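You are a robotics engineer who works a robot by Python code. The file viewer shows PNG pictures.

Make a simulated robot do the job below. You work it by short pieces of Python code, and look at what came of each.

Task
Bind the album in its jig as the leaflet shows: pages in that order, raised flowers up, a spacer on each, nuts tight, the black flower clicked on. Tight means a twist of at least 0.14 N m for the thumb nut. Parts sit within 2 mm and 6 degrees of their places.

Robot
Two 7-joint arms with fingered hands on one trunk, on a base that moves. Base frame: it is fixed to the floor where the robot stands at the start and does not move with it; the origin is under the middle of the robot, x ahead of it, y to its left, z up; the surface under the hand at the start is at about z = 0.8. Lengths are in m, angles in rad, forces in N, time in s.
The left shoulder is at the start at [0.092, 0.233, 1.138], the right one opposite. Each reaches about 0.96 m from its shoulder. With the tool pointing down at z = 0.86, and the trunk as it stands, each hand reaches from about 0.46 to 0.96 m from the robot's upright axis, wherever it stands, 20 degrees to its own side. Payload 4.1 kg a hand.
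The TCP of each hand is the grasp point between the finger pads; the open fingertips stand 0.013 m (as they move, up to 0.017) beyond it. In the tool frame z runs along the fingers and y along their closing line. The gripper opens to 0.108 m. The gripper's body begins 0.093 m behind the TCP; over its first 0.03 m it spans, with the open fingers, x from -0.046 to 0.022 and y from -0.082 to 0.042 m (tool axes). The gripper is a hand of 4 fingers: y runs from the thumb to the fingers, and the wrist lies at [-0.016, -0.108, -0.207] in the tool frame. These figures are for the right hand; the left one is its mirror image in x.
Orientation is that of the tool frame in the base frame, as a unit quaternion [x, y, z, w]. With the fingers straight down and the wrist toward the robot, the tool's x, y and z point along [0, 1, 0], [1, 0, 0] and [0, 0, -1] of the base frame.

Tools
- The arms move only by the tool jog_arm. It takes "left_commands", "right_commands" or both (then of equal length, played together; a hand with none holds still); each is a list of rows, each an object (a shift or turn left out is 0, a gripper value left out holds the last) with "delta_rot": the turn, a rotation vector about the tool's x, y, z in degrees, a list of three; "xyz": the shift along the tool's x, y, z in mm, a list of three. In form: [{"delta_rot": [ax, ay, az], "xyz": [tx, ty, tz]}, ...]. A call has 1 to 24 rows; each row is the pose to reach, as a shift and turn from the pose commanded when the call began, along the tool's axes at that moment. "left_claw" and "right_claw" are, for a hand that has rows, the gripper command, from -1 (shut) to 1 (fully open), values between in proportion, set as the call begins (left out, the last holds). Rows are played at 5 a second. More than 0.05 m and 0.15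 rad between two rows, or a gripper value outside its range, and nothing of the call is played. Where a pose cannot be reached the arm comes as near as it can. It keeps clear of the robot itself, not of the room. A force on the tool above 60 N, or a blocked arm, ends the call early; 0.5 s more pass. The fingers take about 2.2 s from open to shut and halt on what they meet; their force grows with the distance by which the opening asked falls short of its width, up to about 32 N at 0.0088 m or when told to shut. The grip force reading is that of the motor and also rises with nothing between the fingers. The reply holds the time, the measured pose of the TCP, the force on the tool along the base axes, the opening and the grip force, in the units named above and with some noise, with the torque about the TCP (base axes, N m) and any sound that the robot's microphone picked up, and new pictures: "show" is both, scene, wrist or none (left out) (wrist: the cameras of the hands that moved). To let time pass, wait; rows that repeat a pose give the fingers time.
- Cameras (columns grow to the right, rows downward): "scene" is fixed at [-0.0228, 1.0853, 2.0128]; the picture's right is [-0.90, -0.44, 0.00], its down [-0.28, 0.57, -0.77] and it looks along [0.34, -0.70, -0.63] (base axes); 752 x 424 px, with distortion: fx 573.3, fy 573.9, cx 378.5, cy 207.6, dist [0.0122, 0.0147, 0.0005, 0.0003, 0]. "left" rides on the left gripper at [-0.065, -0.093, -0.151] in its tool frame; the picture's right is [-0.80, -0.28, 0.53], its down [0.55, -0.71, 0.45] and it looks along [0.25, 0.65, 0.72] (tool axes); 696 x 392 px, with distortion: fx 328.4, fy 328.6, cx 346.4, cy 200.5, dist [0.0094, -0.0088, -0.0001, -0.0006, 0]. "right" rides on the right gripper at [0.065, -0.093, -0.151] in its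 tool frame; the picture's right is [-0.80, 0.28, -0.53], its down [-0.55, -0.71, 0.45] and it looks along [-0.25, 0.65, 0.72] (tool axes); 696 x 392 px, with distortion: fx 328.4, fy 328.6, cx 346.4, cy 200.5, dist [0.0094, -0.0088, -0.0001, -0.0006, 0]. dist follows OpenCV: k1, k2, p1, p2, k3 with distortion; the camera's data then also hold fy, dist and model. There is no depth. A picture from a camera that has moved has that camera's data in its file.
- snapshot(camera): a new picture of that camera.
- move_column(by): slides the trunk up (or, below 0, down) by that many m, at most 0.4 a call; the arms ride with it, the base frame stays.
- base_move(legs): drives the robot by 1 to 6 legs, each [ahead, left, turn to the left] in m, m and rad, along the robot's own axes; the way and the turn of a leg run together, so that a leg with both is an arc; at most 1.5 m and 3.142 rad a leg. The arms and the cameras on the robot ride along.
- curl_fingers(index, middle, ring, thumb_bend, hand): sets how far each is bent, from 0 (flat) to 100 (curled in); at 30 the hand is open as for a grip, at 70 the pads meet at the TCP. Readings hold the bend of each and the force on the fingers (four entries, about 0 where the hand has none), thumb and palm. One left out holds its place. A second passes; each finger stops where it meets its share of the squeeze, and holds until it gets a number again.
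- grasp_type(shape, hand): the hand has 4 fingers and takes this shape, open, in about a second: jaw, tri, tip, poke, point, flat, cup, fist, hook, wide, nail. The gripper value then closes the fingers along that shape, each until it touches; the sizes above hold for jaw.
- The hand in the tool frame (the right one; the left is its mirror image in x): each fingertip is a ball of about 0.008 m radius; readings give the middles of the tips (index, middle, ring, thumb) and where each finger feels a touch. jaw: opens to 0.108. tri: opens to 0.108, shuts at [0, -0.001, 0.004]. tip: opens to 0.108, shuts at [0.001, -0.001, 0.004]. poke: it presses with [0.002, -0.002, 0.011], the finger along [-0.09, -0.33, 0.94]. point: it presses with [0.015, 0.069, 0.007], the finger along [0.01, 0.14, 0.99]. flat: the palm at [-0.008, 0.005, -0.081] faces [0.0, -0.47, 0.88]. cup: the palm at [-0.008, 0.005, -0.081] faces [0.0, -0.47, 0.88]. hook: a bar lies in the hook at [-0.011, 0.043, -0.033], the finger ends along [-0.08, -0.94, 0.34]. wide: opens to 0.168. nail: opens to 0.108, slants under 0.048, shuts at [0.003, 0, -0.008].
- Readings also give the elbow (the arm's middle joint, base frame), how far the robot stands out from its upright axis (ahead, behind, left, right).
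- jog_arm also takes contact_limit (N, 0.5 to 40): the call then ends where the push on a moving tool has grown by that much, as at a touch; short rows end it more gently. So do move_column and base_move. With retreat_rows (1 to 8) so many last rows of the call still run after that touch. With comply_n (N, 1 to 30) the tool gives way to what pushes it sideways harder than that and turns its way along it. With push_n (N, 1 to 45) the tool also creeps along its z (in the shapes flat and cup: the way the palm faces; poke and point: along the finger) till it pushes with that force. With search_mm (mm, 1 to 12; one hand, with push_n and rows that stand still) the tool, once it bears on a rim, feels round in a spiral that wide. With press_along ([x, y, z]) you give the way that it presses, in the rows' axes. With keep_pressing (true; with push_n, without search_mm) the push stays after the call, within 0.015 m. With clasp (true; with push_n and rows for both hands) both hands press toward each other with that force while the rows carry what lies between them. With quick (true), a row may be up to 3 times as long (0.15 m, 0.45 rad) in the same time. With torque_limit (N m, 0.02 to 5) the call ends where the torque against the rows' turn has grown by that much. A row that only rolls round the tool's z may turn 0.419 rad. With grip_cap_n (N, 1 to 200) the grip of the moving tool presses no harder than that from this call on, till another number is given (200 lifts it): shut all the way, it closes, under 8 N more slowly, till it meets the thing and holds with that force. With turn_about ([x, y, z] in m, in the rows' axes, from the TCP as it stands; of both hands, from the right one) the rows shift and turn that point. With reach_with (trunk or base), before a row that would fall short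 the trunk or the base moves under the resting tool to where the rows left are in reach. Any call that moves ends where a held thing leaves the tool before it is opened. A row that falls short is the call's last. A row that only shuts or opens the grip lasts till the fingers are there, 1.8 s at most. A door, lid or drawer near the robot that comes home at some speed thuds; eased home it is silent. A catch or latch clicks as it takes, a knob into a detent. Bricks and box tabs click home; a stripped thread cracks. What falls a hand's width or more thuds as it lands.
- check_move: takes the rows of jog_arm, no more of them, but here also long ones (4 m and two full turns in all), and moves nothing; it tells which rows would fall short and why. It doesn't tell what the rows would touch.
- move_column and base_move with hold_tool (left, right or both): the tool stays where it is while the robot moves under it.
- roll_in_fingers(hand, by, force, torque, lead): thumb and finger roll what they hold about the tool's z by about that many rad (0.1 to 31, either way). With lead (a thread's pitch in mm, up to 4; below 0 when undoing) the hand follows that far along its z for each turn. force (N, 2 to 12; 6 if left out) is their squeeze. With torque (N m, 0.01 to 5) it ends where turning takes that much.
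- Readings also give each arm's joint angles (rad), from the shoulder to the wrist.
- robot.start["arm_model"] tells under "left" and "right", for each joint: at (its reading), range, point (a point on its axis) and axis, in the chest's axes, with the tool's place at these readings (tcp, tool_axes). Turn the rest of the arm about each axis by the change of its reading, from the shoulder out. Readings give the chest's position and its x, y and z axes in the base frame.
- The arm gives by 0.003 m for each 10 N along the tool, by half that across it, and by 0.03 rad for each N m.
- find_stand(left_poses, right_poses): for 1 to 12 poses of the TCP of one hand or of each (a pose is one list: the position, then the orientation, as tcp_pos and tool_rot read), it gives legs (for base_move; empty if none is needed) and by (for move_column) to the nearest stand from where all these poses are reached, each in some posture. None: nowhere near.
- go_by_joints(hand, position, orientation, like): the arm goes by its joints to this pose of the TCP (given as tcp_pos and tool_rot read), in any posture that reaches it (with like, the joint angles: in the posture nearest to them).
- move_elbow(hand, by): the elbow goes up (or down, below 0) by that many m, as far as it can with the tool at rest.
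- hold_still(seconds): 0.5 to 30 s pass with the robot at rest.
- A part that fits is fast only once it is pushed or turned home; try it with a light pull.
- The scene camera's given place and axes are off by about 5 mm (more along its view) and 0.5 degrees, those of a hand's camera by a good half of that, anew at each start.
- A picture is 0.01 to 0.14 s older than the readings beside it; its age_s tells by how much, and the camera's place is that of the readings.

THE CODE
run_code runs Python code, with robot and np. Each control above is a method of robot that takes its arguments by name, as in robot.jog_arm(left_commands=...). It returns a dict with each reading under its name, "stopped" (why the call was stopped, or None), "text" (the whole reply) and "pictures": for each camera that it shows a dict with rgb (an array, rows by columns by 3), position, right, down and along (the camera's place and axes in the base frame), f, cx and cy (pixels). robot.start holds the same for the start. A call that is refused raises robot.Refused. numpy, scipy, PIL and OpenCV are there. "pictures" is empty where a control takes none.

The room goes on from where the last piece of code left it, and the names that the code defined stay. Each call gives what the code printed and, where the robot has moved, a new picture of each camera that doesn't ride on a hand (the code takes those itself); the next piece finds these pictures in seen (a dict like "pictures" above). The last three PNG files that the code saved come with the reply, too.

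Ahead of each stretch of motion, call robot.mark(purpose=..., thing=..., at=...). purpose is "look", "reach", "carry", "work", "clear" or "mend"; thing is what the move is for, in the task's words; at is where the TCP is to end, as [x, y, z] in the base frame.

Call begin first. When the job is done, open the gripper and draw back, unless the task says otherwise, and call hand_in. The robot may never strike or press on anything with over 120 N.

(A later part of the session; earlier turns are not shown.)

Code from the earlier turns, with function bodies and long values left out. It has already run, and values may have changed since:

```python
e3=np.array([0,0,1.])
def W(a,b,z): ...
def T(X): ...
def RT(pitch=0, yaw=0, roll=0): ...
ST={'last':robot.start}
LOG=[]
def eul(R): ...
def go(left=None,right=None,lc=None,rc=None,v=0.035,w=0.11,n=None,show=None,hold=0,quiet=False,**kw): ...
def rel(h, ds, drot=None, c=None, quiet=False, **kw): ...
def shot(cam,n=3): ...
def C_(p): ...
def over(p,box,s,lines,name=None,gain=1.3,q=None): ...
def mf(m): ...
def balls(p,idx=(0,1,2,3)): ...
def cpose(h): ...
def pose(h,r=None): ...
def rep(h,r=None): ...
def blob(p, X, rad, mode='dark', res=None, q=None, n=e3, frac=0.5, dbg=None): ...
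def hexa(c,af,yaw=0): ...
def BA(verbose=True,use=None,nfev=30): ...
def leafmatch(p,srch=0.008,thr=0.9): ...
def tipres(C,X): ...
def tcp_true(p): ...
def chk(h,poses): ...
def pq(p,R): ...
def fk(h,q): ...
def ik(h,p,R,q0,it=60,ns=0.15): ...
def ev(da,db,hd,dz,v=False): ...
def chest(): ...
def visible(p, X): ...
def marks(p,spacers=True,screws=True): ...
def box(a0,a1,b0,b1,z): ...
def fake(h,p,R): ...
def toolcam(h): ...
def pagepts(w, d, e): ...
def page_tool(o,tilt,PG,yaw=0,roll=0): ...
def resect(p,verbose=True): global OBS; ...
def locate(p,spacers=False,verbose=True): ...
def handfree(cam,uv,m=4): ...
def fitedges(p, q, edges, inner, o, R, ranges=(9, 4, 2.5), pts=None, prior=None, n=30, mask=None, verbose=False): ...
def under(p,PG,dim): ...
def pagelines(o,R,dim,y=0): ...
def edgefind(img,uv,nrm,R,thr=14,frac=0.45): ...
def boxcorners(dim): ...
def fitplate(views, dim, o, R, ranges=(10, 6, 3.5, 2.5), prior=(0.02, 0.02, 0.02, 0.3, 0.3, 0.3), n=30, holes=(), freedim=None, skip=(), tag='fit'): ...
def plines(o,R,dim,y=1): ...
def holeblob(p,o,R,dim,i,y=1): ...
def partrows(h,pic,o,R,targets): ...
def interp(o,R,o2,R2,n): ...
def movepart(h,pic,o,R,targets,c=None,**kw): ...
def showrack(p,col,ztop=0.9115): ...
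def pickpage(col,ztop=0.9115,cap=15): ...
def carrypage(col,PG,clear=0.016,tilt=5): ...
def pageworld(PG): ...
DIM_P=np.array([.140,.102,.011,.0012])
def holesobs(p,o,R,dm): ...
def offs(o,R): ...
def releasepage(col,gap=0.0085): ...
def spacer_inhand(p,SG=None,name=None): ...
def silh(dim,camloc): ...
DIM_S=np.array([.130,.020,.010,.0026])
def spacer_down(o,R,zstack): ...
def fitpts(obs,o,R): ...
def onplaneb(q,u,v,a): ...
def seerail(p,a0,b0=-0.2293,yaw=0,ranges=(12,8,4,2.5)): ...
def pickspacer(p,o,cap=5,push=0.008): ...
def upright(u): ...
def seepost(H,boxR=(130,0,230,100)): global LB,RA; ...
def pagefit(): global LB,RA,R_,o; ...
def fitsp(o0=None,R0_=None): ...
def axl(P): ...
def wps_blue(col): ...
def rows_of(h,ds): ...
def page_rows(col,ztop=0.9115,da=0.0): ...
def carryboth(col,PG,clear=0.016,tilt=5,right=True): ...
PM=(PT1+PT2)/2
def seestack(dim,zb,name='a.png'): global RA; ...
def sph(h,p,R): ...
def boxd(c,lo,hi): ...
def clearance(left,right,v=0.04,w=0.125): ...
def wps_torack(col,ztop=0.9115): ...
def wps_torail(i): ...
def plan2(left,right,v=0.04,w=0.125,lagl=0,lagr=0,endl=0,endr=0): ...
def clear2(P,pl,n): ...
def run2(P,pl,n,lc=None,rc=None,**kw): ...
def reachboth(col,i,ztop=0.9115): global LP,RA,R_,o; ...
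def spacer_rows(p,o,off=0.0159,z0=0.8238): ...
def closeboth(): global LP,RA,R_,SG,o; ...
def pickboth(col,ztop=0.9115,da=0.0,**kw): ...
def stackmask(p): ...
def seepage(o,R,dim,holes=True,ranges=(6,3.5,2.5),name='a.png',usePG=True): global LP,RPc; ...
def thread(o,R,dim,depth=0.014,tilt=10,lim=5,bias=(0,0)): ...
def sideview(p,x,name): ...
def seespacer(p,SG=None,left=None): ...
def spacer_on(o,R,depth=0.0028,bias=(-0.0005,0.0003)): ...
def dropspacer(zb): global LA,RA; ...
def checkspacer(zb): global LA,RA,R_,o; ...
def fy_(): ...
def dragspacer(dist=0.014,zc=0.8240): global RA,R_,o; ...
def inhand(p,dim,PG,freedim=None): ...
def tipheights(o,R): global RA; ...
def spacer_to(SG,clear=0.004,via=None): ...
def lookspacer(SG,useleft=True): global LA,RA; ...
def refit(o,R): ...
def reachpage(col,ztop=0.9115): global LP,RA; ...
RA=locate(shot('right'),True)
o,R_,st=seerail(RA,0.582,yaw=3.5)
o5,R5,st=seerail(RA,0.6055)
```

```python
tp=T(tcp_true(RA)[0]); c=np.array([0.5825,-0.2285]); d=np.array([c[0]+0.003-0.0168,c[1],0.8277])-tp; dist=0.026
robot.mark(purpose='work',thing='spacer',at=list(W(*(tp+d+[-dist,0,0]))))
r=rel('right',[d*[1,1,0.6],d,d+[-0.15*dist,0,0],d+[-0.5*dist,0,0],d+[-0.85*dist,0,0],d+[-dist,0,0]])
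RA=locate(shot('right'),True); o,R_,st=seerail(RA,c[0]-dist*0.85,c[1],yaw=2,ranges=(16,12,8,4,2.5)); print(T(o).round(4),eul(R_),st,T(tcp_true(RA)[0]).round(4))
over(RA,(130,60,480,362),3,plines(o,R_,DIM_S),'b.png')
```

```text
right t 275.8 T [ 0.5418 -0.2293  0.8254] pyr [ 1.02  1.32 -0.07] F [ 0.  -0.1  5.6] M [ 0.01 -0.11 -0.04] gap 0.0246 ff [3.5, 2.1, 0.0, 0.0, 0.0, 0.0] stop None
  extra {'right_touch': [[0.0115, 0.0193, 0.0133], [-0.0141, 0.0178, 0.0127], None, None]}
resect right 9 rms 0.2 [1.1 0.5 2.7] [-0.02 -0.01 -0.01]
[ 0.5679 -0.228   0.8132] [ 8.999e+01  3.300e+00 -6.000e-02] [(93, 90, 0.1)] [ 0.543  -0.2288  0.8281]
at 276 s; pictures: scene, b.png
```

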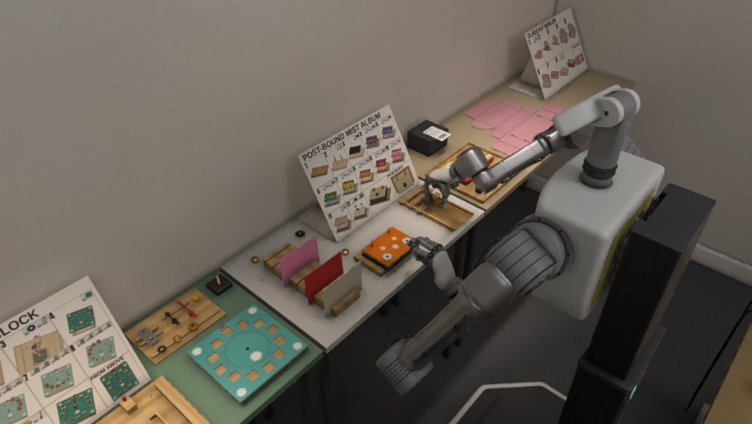

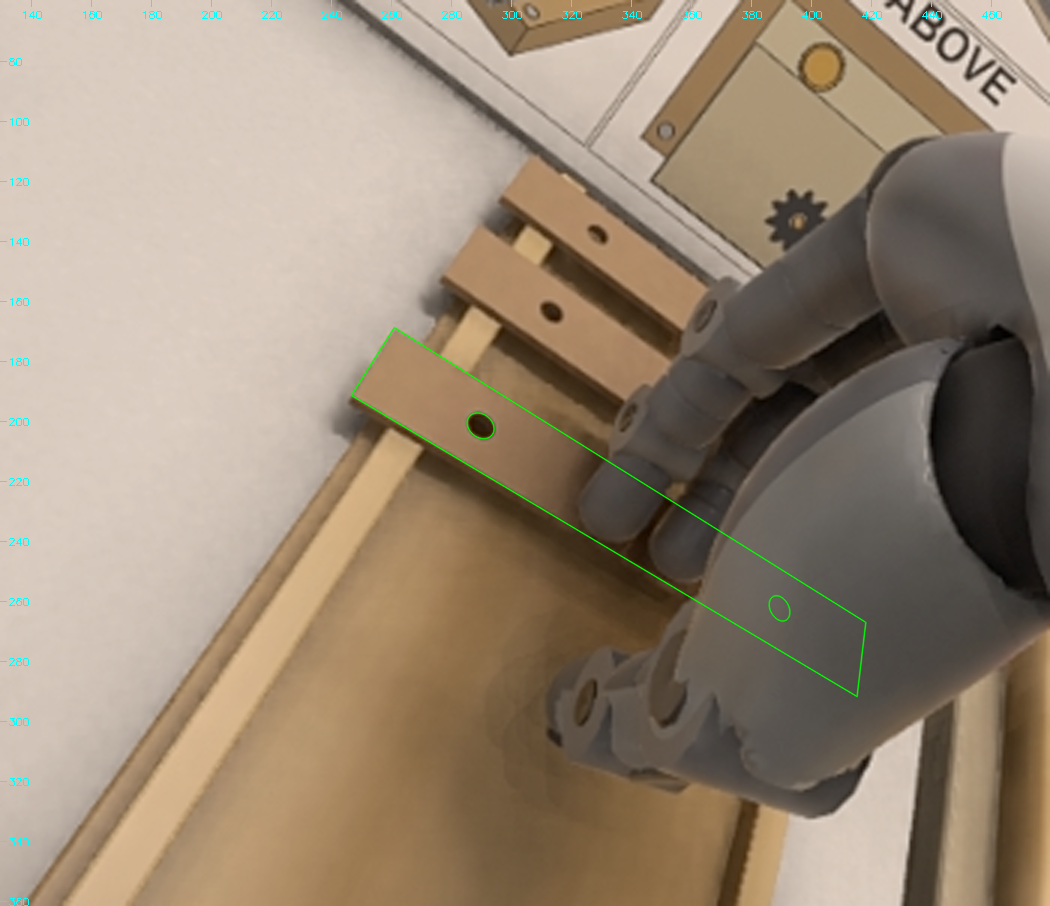

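```python
tp=T(tcp_true(RA)[0]); b=-0.2283
P_=[(0.547,b,0.8315),(0.5645,b,0.8325),(0.5648,b,0.8266),(0.558,b,0.8264),(0.5495,b,0.8264),(0.5545,b,0.8264)]
robot.mark(purpose='work',thing='spacer',at=list(W(*P_[-1])))
r=rel('right',[np.array(p)-tp for p in P_],drot=[(0,0,0.5),(0,0,1.5)]+[(0,0,1.5)]*4)
RA=locate(shot('right'),True); o,R_,st=seerail(RA,0.556,b,yaw=2,ranges=(16,12,8,4,2.5)); print(T(o).round(4),eul(R_),st,T(tcp_true(RA)[0]).round(4))
over(RA,(130,60,480,362),3,plines(o,R_,DIM_S),'b.png')
```

```text
right t 277.5 T [ 0.5548 -0.2267  0.8273] pyr [1.51 2.87 0.24] F [ 2.4 -0.5  9.7] M [ 0.09 -0.22 -0.01] gap 0.0244 ff [9.1, 0.1, 0.0, 0.0, 0.0, 0.0] stop None
  extra {'right_touch': [[0.0119, 0.0225, 0.0129], None, None, None]}
resect right 9 rms 0.14 [ 0.1 -0.8  1.2] [-0.01 -0.   -0.02]
[ 0.5589 -0.2382  0.8132] [ 9.e+01  9.e-01 -3.e-02] [(73, 58, 0.11)] [ 0.5549 -0.2274  0.8285]
at 277 s; pictures: scene, b.png
```

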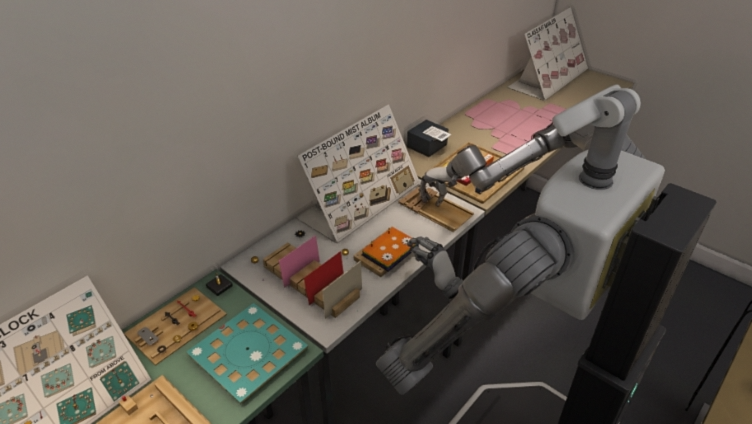

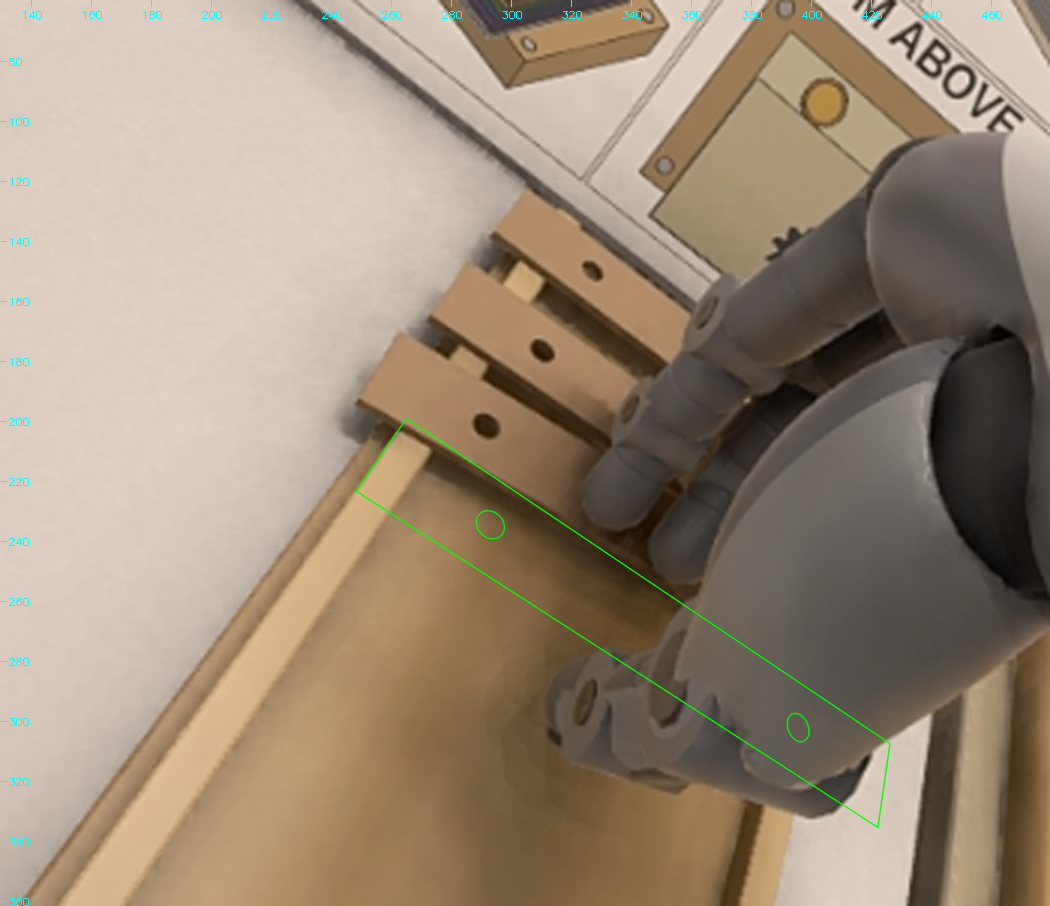

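```python
o,R_,st=seerail(RA,0.579,b,yaw=3,ranges=(8,4,2.5)); print(T(o).round(4),eul(R_),st)
dist=T(o)[0]-0.5545
robot.mark(purpose='mend',thing='spacer',at=list(pose('right')[0]+W(-dist,0,0)))
r=rel('right',[(-0.2*dist,0,0.0004),(-0.55*dist,0,0.0006),(-0.9*dist,0,0.0006),(-dist,0,0.0006),(-dist,0,0.005),(-dist,0,0.009),(-dist+0.010,0,0.010),(-dist+0.021,0,0.009)])
RA=locate(shot('right'),True); o,R_,st=seerail(RA,0.556,b,yaw=3,ranges=(12,8,4,2.5)); print(T(o).round(4),eul(R_),st,T(tcp_true(RA)[0]).round(4))
over(RA,(130,60,480,362),3,plines(o,R_,DIM_S),'b.png')
```

```text
[ 0.5819 -0.2269  0.8133] [9.004e+01 5.800e+00 5.000e-02] [(101, 87, 0.1)]
right t 280.2 T [ 0.5457 -0.2275  0.83  ] pyr [0.86 2.97 0.03] F [ 0.5 -0.2  0. ] M [ 0.02 -0.01  0.03] gap 0.0237 ff [0.1, 0.0, 0.1, 0.0, 0.0, 0.1] stop None
resect right 10 rms 0.29 [ 0.1 -0.9  1.3] [ 0.    0.02 -0.05]
[ 0.5515 -0.2342  0.8132] [ 9.00e+01 -1.07e+00 -2.00e-02] [(64, 43, 0.28)] [ 0.5458 -0.2284  0.8312]
at 280 s; pictures: scene, b.png
```

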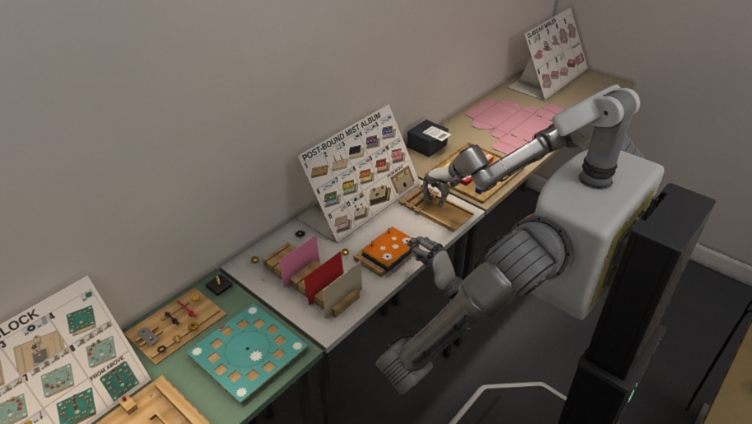

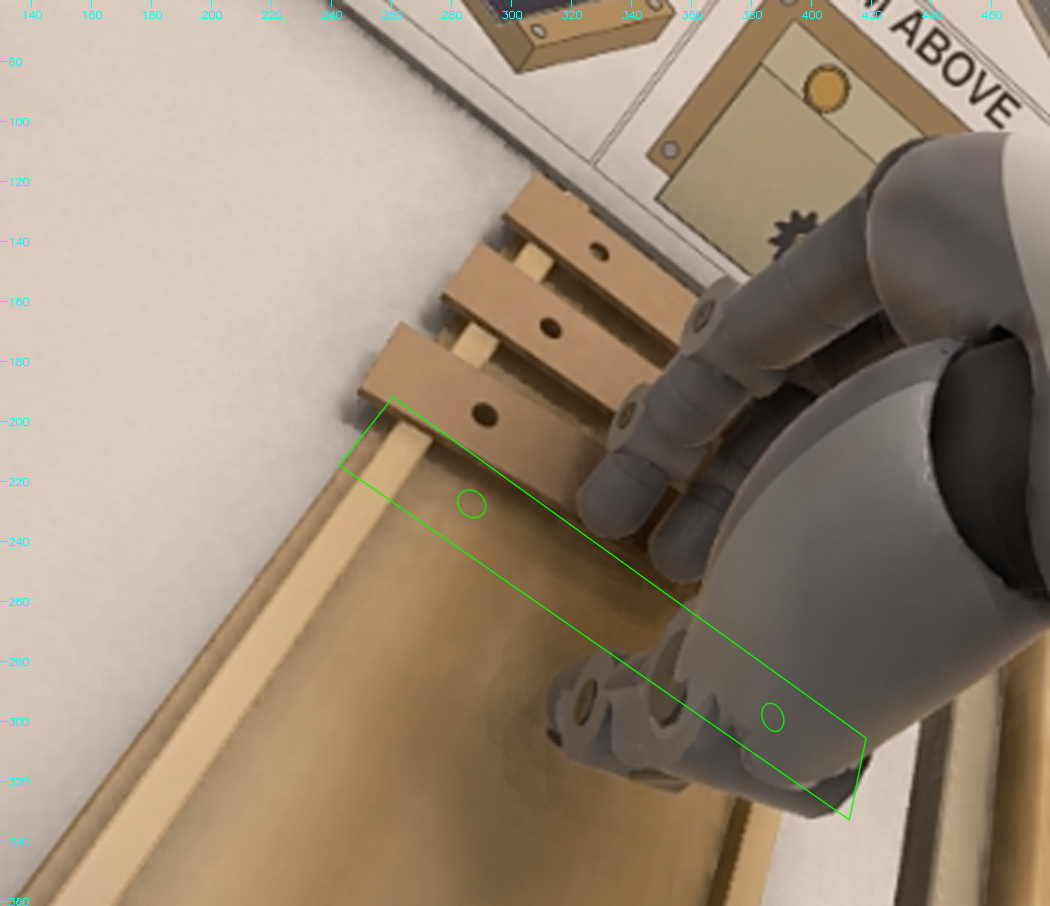

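```python
o,R_,st=seerail(RA,0.573,b,yaw=3,ranges=(8,4,2.5)); print(T(o).round(4),eul(R_),st)
o5,R5,st=seerail(RA,0.6055); print(T(o5).round(4),eul(R5),st)
over(RA,(130,60,480,362),3,plines(o,R_,DIM_S)+plines(o5,R5,DIM_S),'b.png')
print(ST['last']['right_fingertips'])
for l in LOG[-4:]: print(l['t'],T(l['right_tcp_pos']).round(4))
```

```text
[ 0.5763 -0.2267  0.8132] [ 8.999e+01  5.500e+00 -6.000e-02] [(98, 86, 0.11)]
[ 0.6063 -0.2289  0.8133] [ 9.008e+01  2.030e+00 -1.000e-02] [(97, 87, 0.09)]
[[0.0094, 0.0198, 0.0039], [-0.0088, 0.0199, 0.004], [-0.027, -0.0069, -0.0597], [-0.0009, -0.0217, 0.0028]]
274.3 [ 0.5713 -0.2256  0.8387]
275.8 [ 0.5432 -0.2283  0.8267]
277.5 [ 0.5558 -0.2264  0.8278]
280.2 [ 0.5462 -0.2268  0.8306]
at 280 s; pictures: b.png
```

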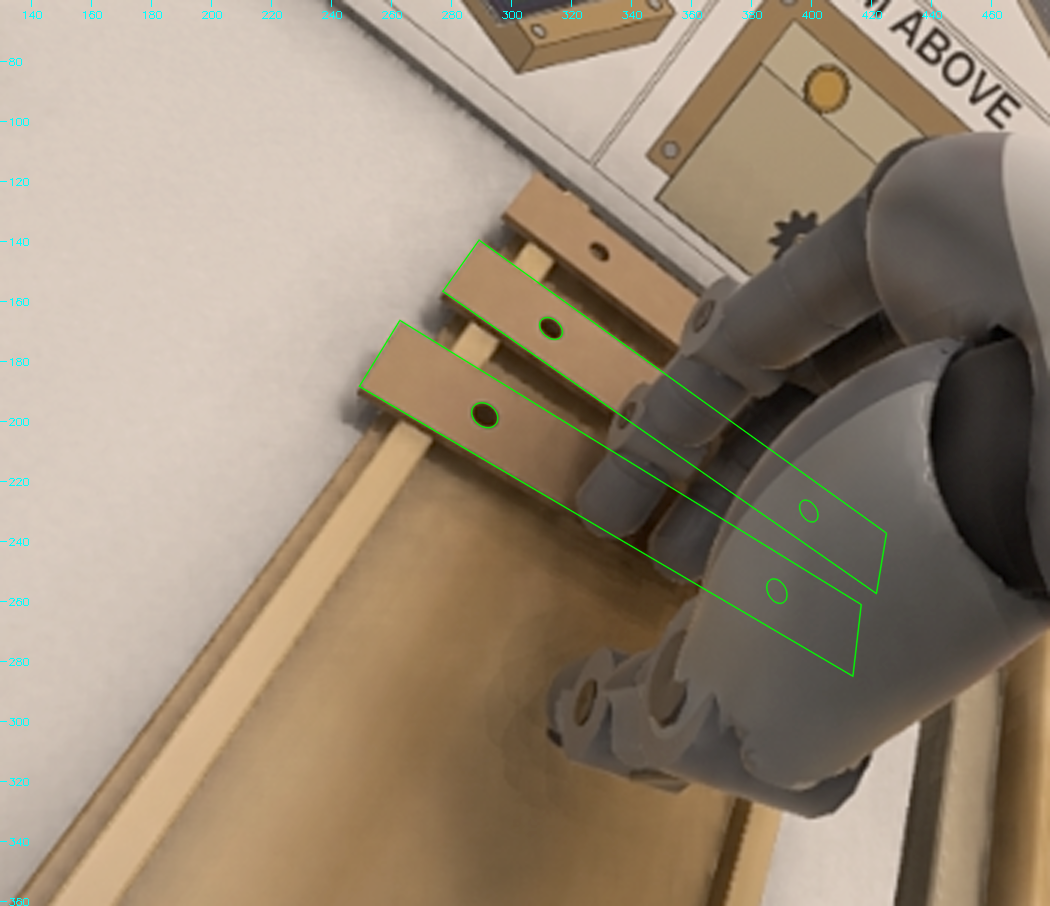

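```python
tp=T(tcp_true(RA)[0]); b=-0.2280
P_=[(0.553,b,0.8340),(0.568,b,0.8345),(0.5715,b,0.8315),(0.5715,b,0.8268)]
robot.mark(purpose='mend',thing='spacer',at=list(W(*P_[-1])))
r=rel('right',[np.array(p)-tp for p in P_],drot=[(0,0,0.7),(0,0,1.5)]+[(0,0,1.5)]*2)
RA=locate(shot('right'),True); o,R_,st=seerail(RA,0.576,-0.2267,yaw=5,ranges=(4,2.5)); print(T(o).round(4),eul(R_),st,T(tcp_true(RA)[0]).round(4))
over(RA,(130,60,480,362),3,plines(o,R_,DIM_S),'b.png')
```

```text
right t 281.5 T [ 0.5699 -0.2285  0.8271] pyr [0.63 4.16 0.06] F [ 0.3 -0.6  0.6] M [-0.    0.01  0.03] gap 0.0237 ff [0.0, 0.0, 0.0, 0.1, 0.1, 0.0] stop None
resect right 8 rms 0.1 [0.8 0.2 0.2] [-0.01  0.01 -0.02]
[ 0.5763 -0.2267  0.8132] [ 9.001e+01  5.520e+00 -6.000e-02] [(108, 101, 0.13)] [ 0.5708 -0.2283  0.8272]
at 281 s; pictures: scene, b.png
```

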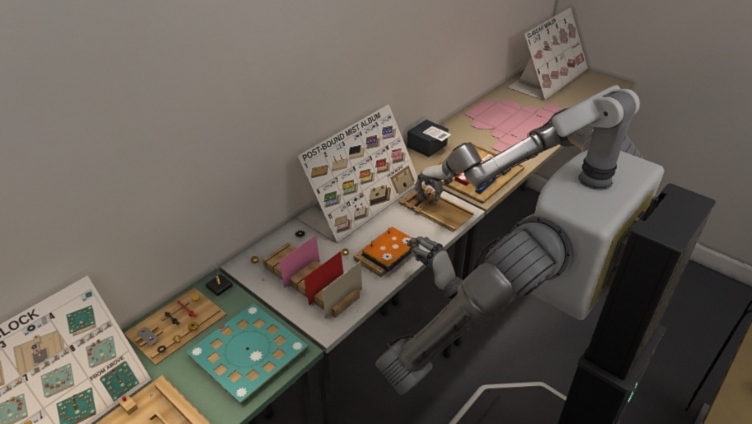

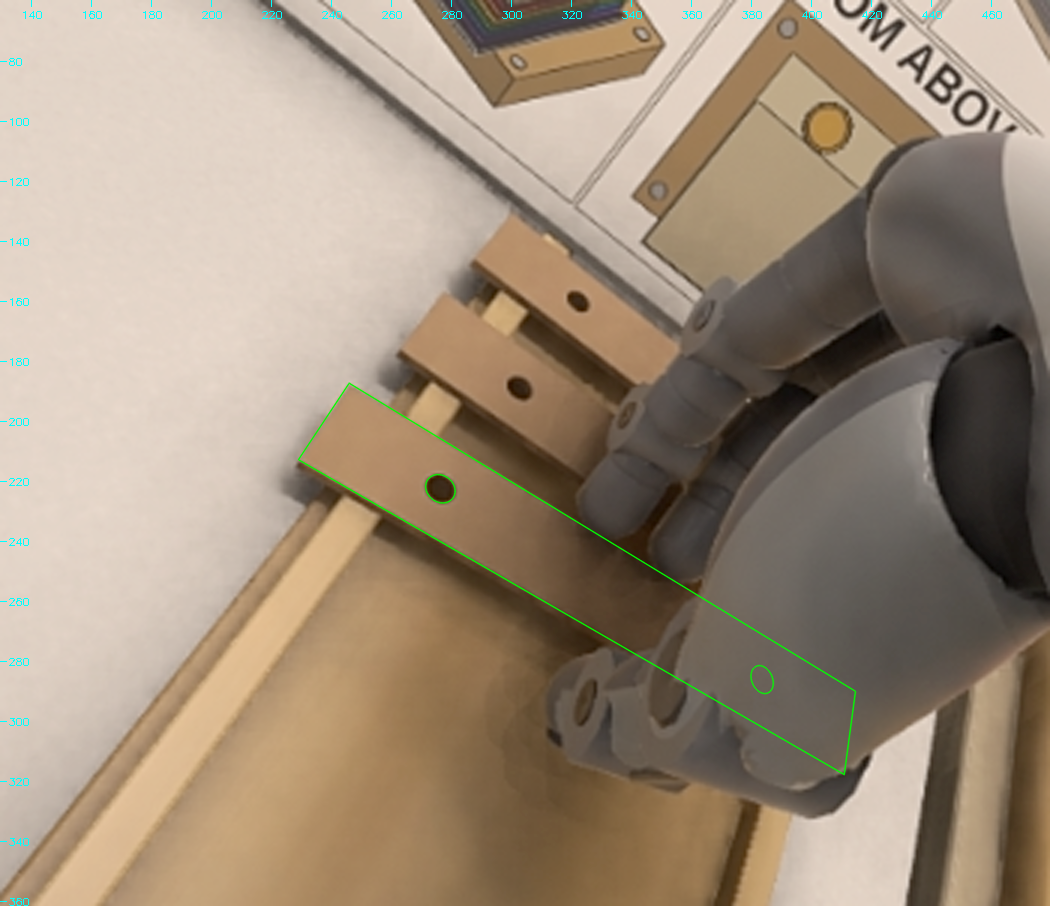

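```python
robot.mark(purpose='work',thing='spacer',at=list(pose('right')[0]+W(-0.019,0,0)))
r=rel('right',[(-0.003,0,-0.0005),(-0.011,0,-0.001),(-0.020,0,-0.001),(-0.024,0,-0.001),(-0.0225,0,-0.001),(-0.018,0,-0.001)],drot=[(0,0,0),(0,0,-1),(0,0,-2)]+[(0,0,-2.5)]*3)
RA=locate(shot('right'),True); o,R_,st=seerail(RA,0.555,-0.2267,yaw=3,ranges=(12,8,4,2.5)); print(T(o).round(4),eul(R_),st,T(tcp_true(RA)[0]).round(4))
over(RA,(130,60,480,362),3,plines(o,R_,DIM_S),'b.png')
```

```text
right t 282.9 T [ 0.5519 -0.2273  0.8254] pyr [0.63 2.02 0.19] F [ 0.8  1.  -0.3] M [-0.01 -0.    0.01] gap 0.0237 ff [0.1, 0.0, 0.0, 0.0, 0.0, 0.1] stop None
resect right 9 rms 0.14 [1.1 0.4 1. ] [-0.    0.02 -0.06]
[ 0.5555 -0.2264  0.8132] [ 8.999e+01  3.000e+00 -7.000e-02] [(101, 95, 0.11)] [ 0.5529 -0.2269  0.8264]
at 283 s; pictures: scene, b.png
```

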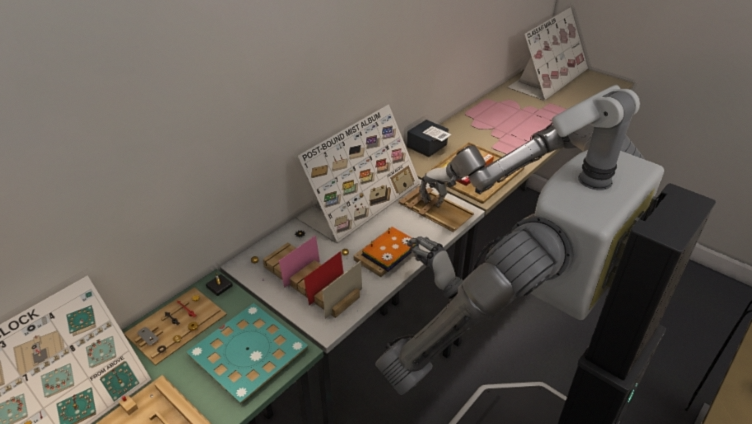

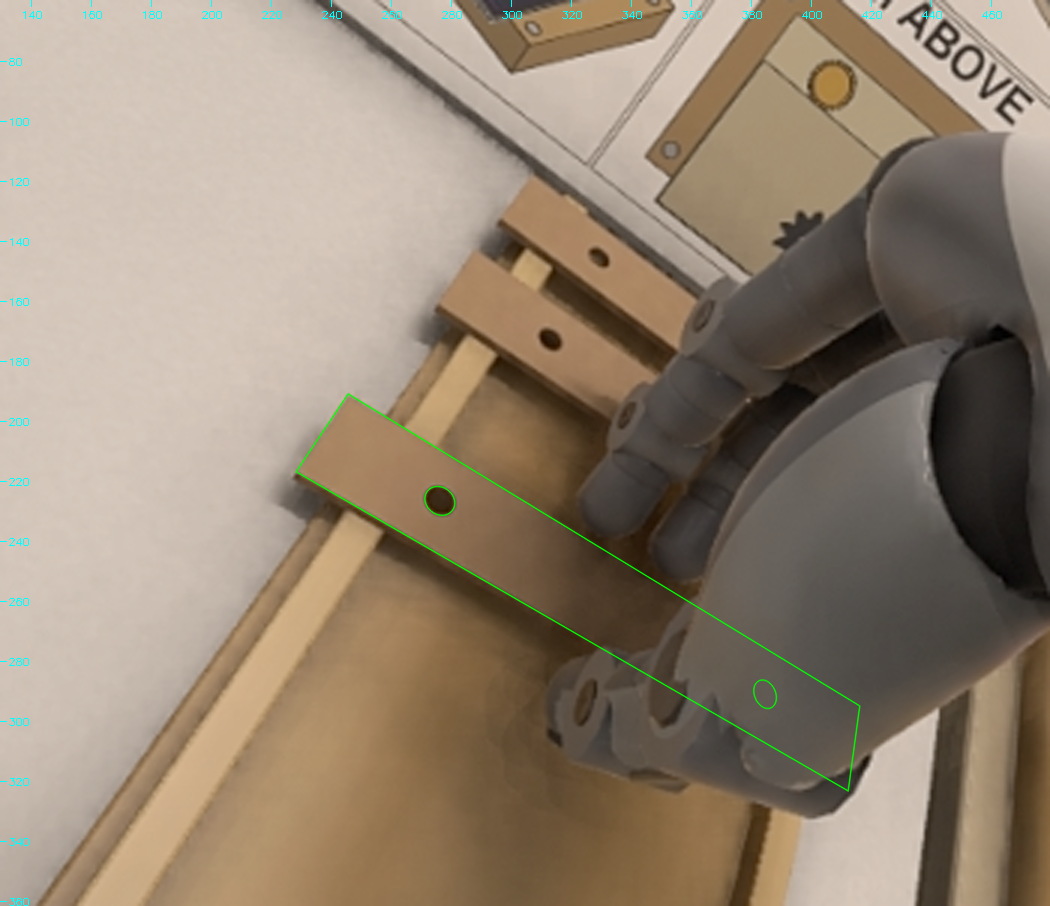

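```python
tp=T(tcp_true(RA)[0]); c=T(o); d=np.array([c[0]+0.0008,c[1],0.8190])-tp
robot.mark(purpose='reach',thing='spacer',at=list(W(*(tp+d))))
r=rel('right',[d*[1,1,0.15],d*[1,1,0.7],d],drot=[(0,-0.3,0.8)]*3)
print(tipheights(o,R_))
o,R_,st=seerail(RA,c[0],c[1],yaw=3,ranges=(4,2.5)); print(T(o).round(4),eul(R_),st)
over(RA,(130,60,480,362),3,plines(o,R_,DIM_S),'b.png')
```

```text
right t 283.8 T [ 0.556  -0.2267  0.8194] pyr [ 0.99  2.48 -0.18] F [0.3 0.2 0.3] M [-0.02 -0.01 -0.01] gap 0.0237 ff [0.0, 0.0, 0.0, 0.0, 0.0, 0.1] stop None
tcp [ 0.5571 -0.227   0.8196] tips [[8.5, 2.9, 21.5], [-9.7, 2.8, 21.4], [-1.4, 3.3, -20.1]]
2.96182464131662
[ 0.5555 -0.2263  0.8132] [90.01  2.69 -0.6 ] [(102, 100, 0.08)]
at 284 s; pictures: scene, b.png
```

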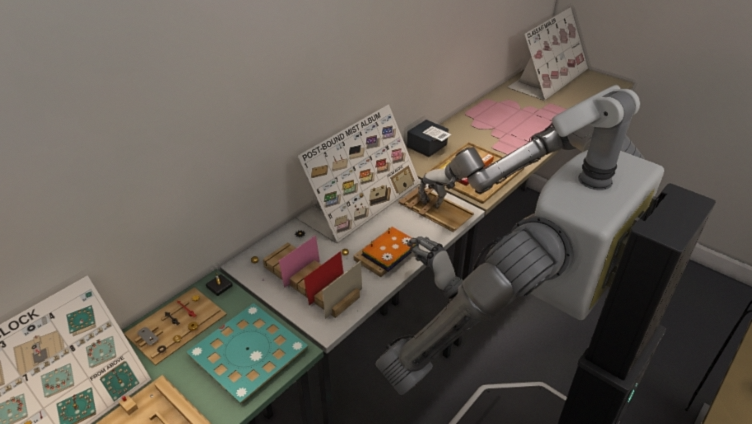

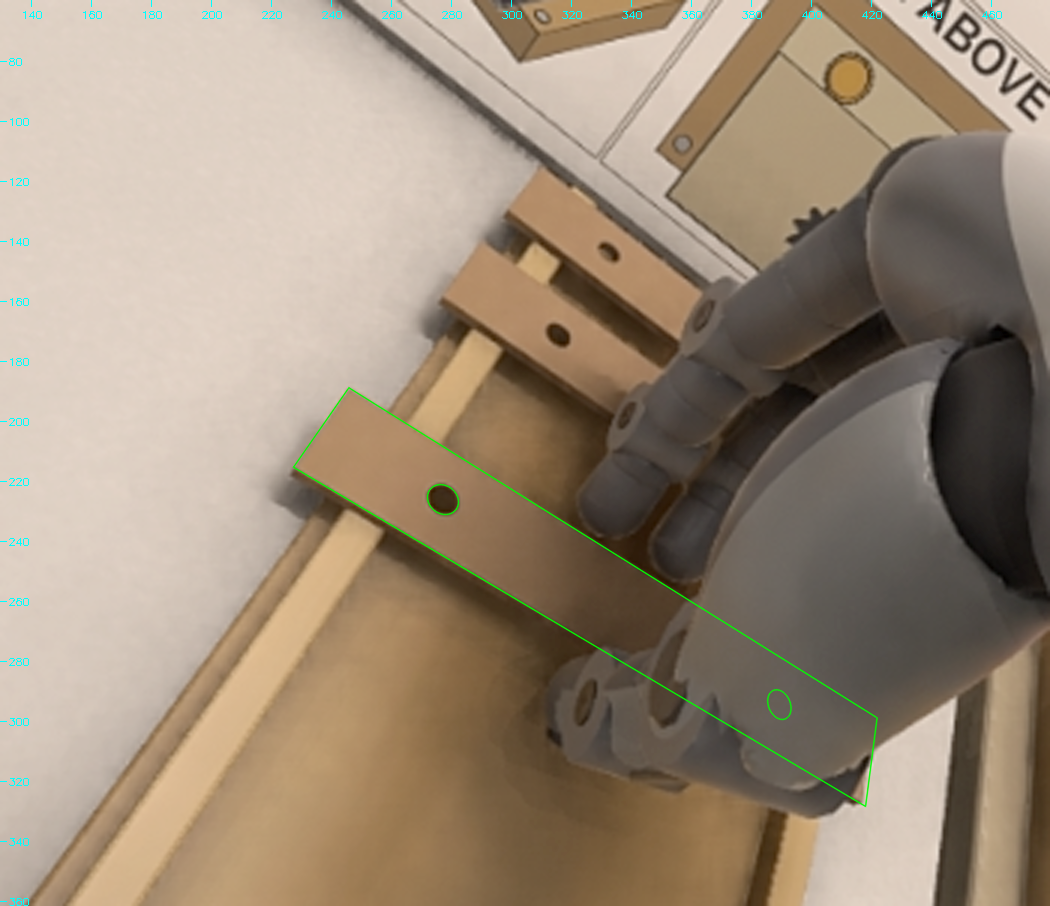

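```python
r=rel('right',[(-0.0004,0,-0.0009)]*5,c=-1,grip_cap_n=4)
print(tipheights(o,R_))
over(RA,(130,60,480,362),3,plines(o,R_,DIM_S),'b.png')
```

```text
right t 285.2 T [ 0.5558 -0.2273  0.818 ] pyr [ 0.94  2.49 -0.15] F [0.2 0.2 1.2] M [0.02 0.01 0.  ] gap 0.0154 ff [2.5, 2.4, 0.0, 0.0, 4.8, 0.0] stop None
  extra {'right_touch': [[0.0093, 0.0101, 0.0046], [-0.01, 0.0102, 0.0039], None, [0.0007, -0.0102, 0.0026]]}
tcp [ 0.5567 -0.2277  0.8188] tips [[7.4, 0.8, 17.7], [-11.9, 2.4, 17.0], [-0.8, 2.4, -16.0]]
1.869494811791067
at 285 s; pictures: scene, b.png
```

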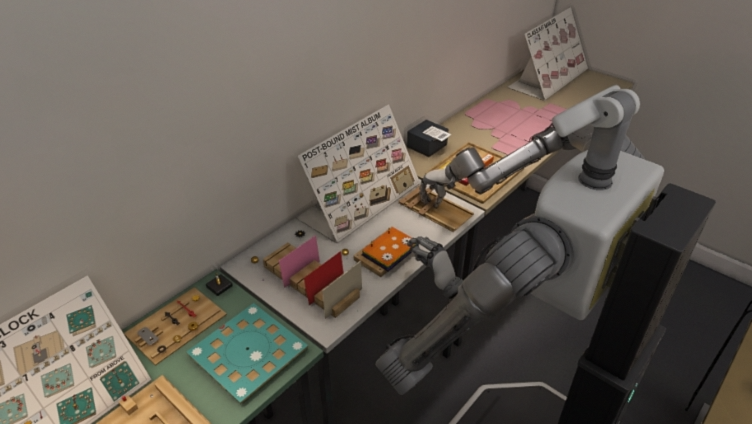

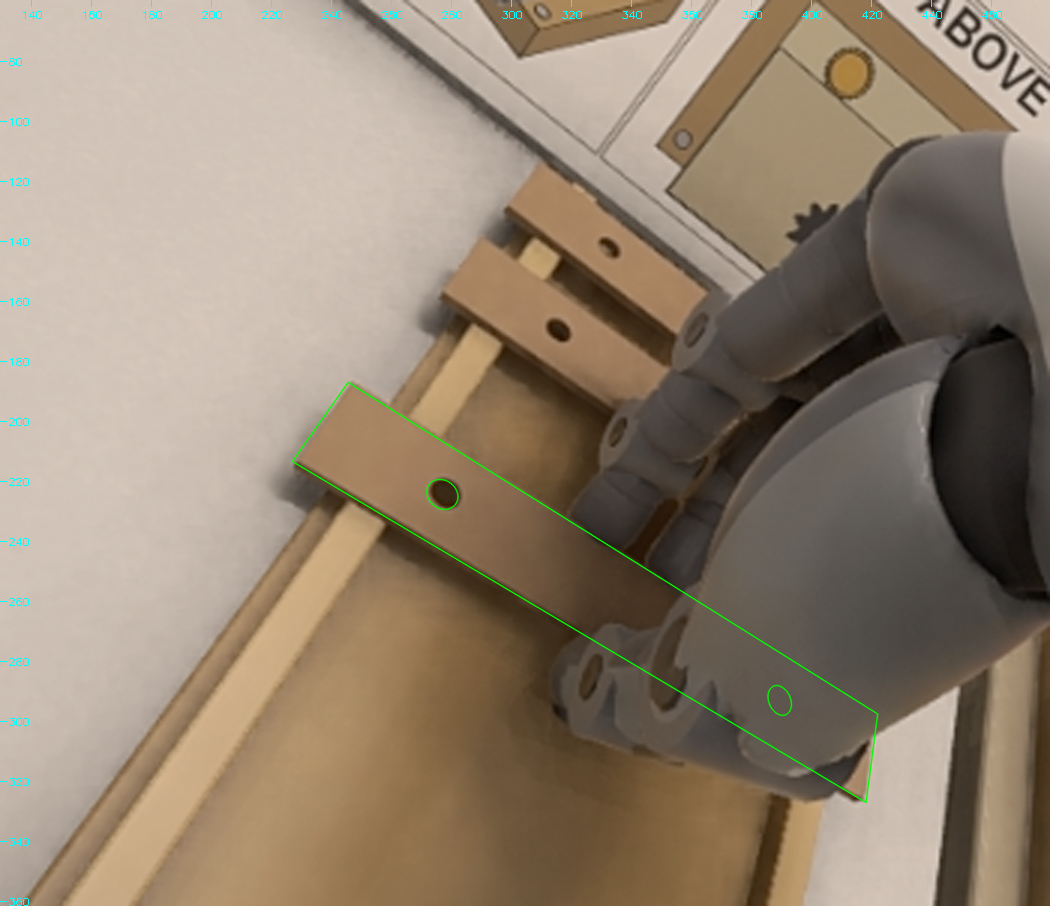

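```python
tp,tR=tcp_true(RA); SG=(tR.T@(o-tp),tR.T@R_)
robot.mark(purpose='carry',thing='spacer',at=list(PM+e3*0.003))
r=rel('right',[(0,0,0.004),(0,0.001,0.012)])
RA=locate(shot('right'),True,verbose=False); o,R_,SG=seespacer(RA,SG)
over(RA,(130,60,480,362),3,plines(o,R_,DIM_S),'b.png')
```

```text
right t 286.0 T [ 0.5556 -0.226   0.8302] pyr [ 0.91  2.6  -0.18] F [-0.  -0.3 -0.9] M [-0.   -0.02 -0.02] gap 0.0154 ff [2.4, 2.3, 0.1, 0.1, 4.7, 0.0] stop None
  extra {'right_touch': [[0.0092, 0.0095, 0.0037], [-0.0104, 0.0103, 0.0043], None, [-0.0003, -0.0101, 0.0032]]}
spacer in hand [ 1.  -1.2  5.6] [ 2.22 -0.16 -0.72] [(99, 99, 0.07)] 1 | world [88.7   2.35 -0.83] R [   8.5 -272.   -36.5] L [   5.  -271.6  -37.7]
at 286 s; pictures: scene, b.png
```

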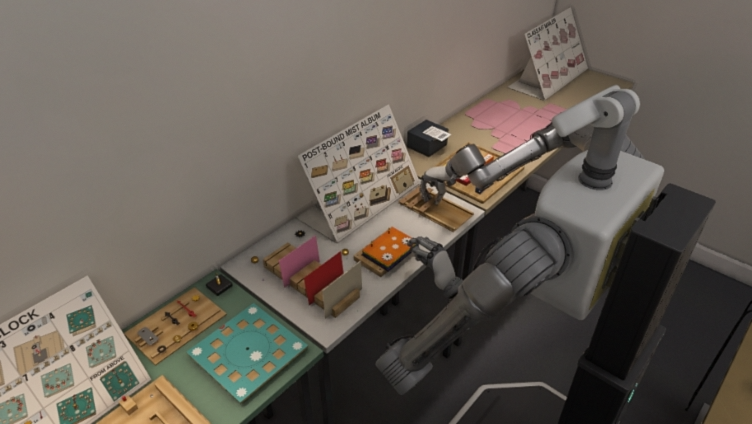

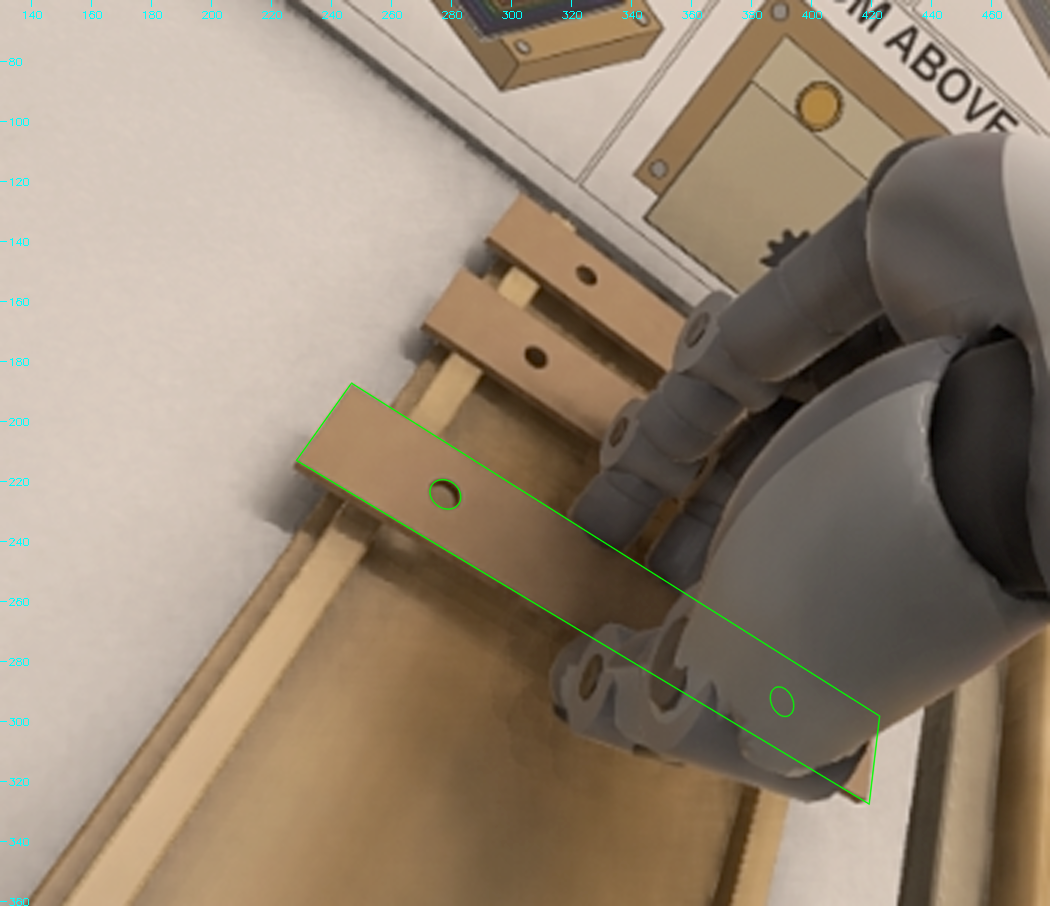

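```python
r=spacer_to(SG,0.005)
o,R_,SG=lookspacer(SG)
```

```text
right t 289.0 T [0.5457 0.0453 0.8719] pyr [ 2.37 -0.13  0.85] F [-0.4 -0.3 -0.2] M [ 0.03 -0.    0.  ] gap 0.0153 ff [2.4, 2.1, 0.1, 0.0, 4.4, 0.0] stop None
  extra {'right_touch': [[0.0093, 0.0086, 0.0044], [-0.0097, 0.0099, 0.0038], None, [-0.0001, -0.0105, 0.0029]]}
spacer in hand [ 1.  -1.3  5.6] [ 2.1   0.29 -0.25] [(105, 104, 0.07)] 1 | world [90.27  0.12  0.7 ] R [-0.3  0.1  3.5] L [-0.7  0.6  4.4]
refit [ 1.1 -1.   6.1] [ 1.91  0.2  -0.47] [(104, 103, 0.12), (227, 222, 0.17)] | world [9.046e+01 3.000e-02 4.800e-01] R [0.  0.2 3.1] L [-0.2  0.7  3.8]
at 289 s; pictures: scene, a.png
```

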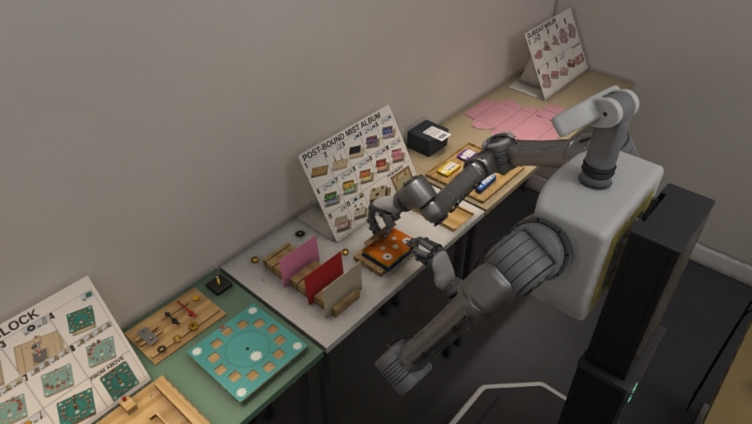

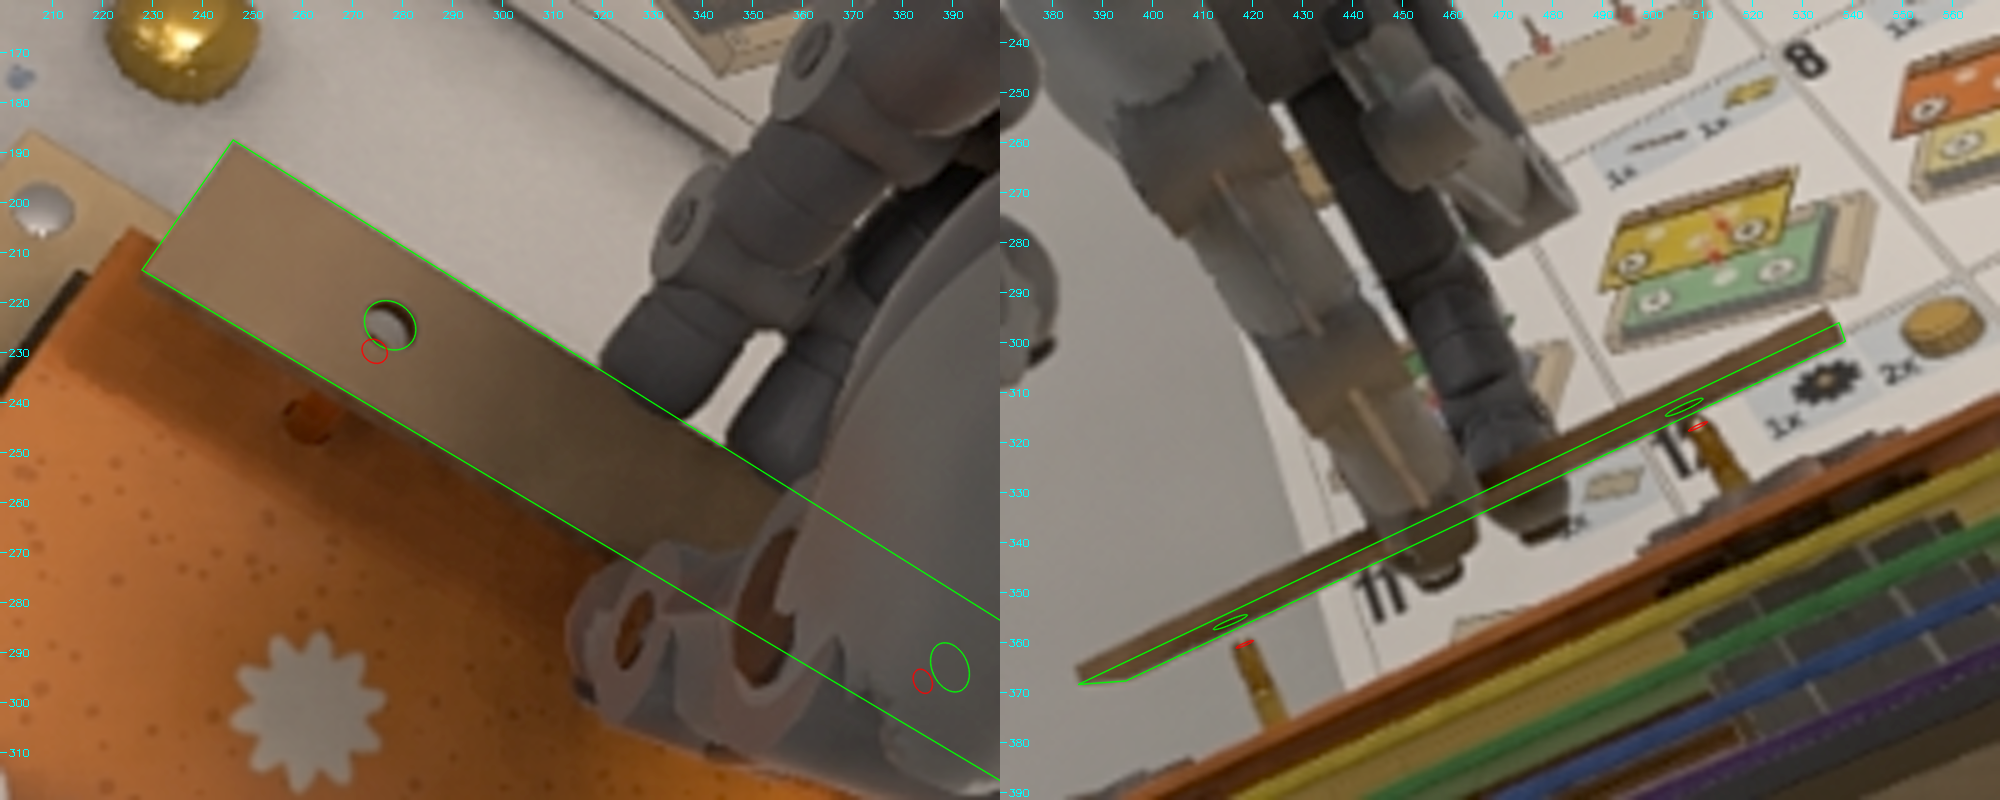

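```python
r=spacer_on(o,R_,depth=0.0037,bias=(-0.0004,0.0002))
o,R_,SG=lookspacer(SG)
```

```text
right t 290.3 T [0.5485 0.0437 0.8646] pyr [ 1.61 -0.21  0.27] F [-0.1  0.2  0.1] M [ 0.    0.   -0.03] gap 0.0151 ff [2.5, 1.9, 0.0, 0.0, 4.3, 0.0] stop None
  extra {'right_touch': [[0.0085, 0.0094, 0.0038], [-0.0104, 0.0096, 0.0036], None, [0.0002, -0.0113, 0.0041]]}
spacer in hand [ 0.9 -1.1  6.1] [ 1.62  0.34 -0.19] [(106, 103, 0.06)] 1 | world [89.98  0.12  0.16] R [ 0.7 -1.4 -3.2] L [ 0.3 -0.9 -3. ]
refit [ 0.9 -1.1  6. ] [ 1.33  0.13 -0.65] [(105, 103, 0.1), (113, 108, 0.15)] | world [90.27 -0.1  -0.3 ] R [ 0.5 -1.3 -2.7] L [ 0.5 -0.8 -3.2]
at 290 s; pictures: scene, a.png
```

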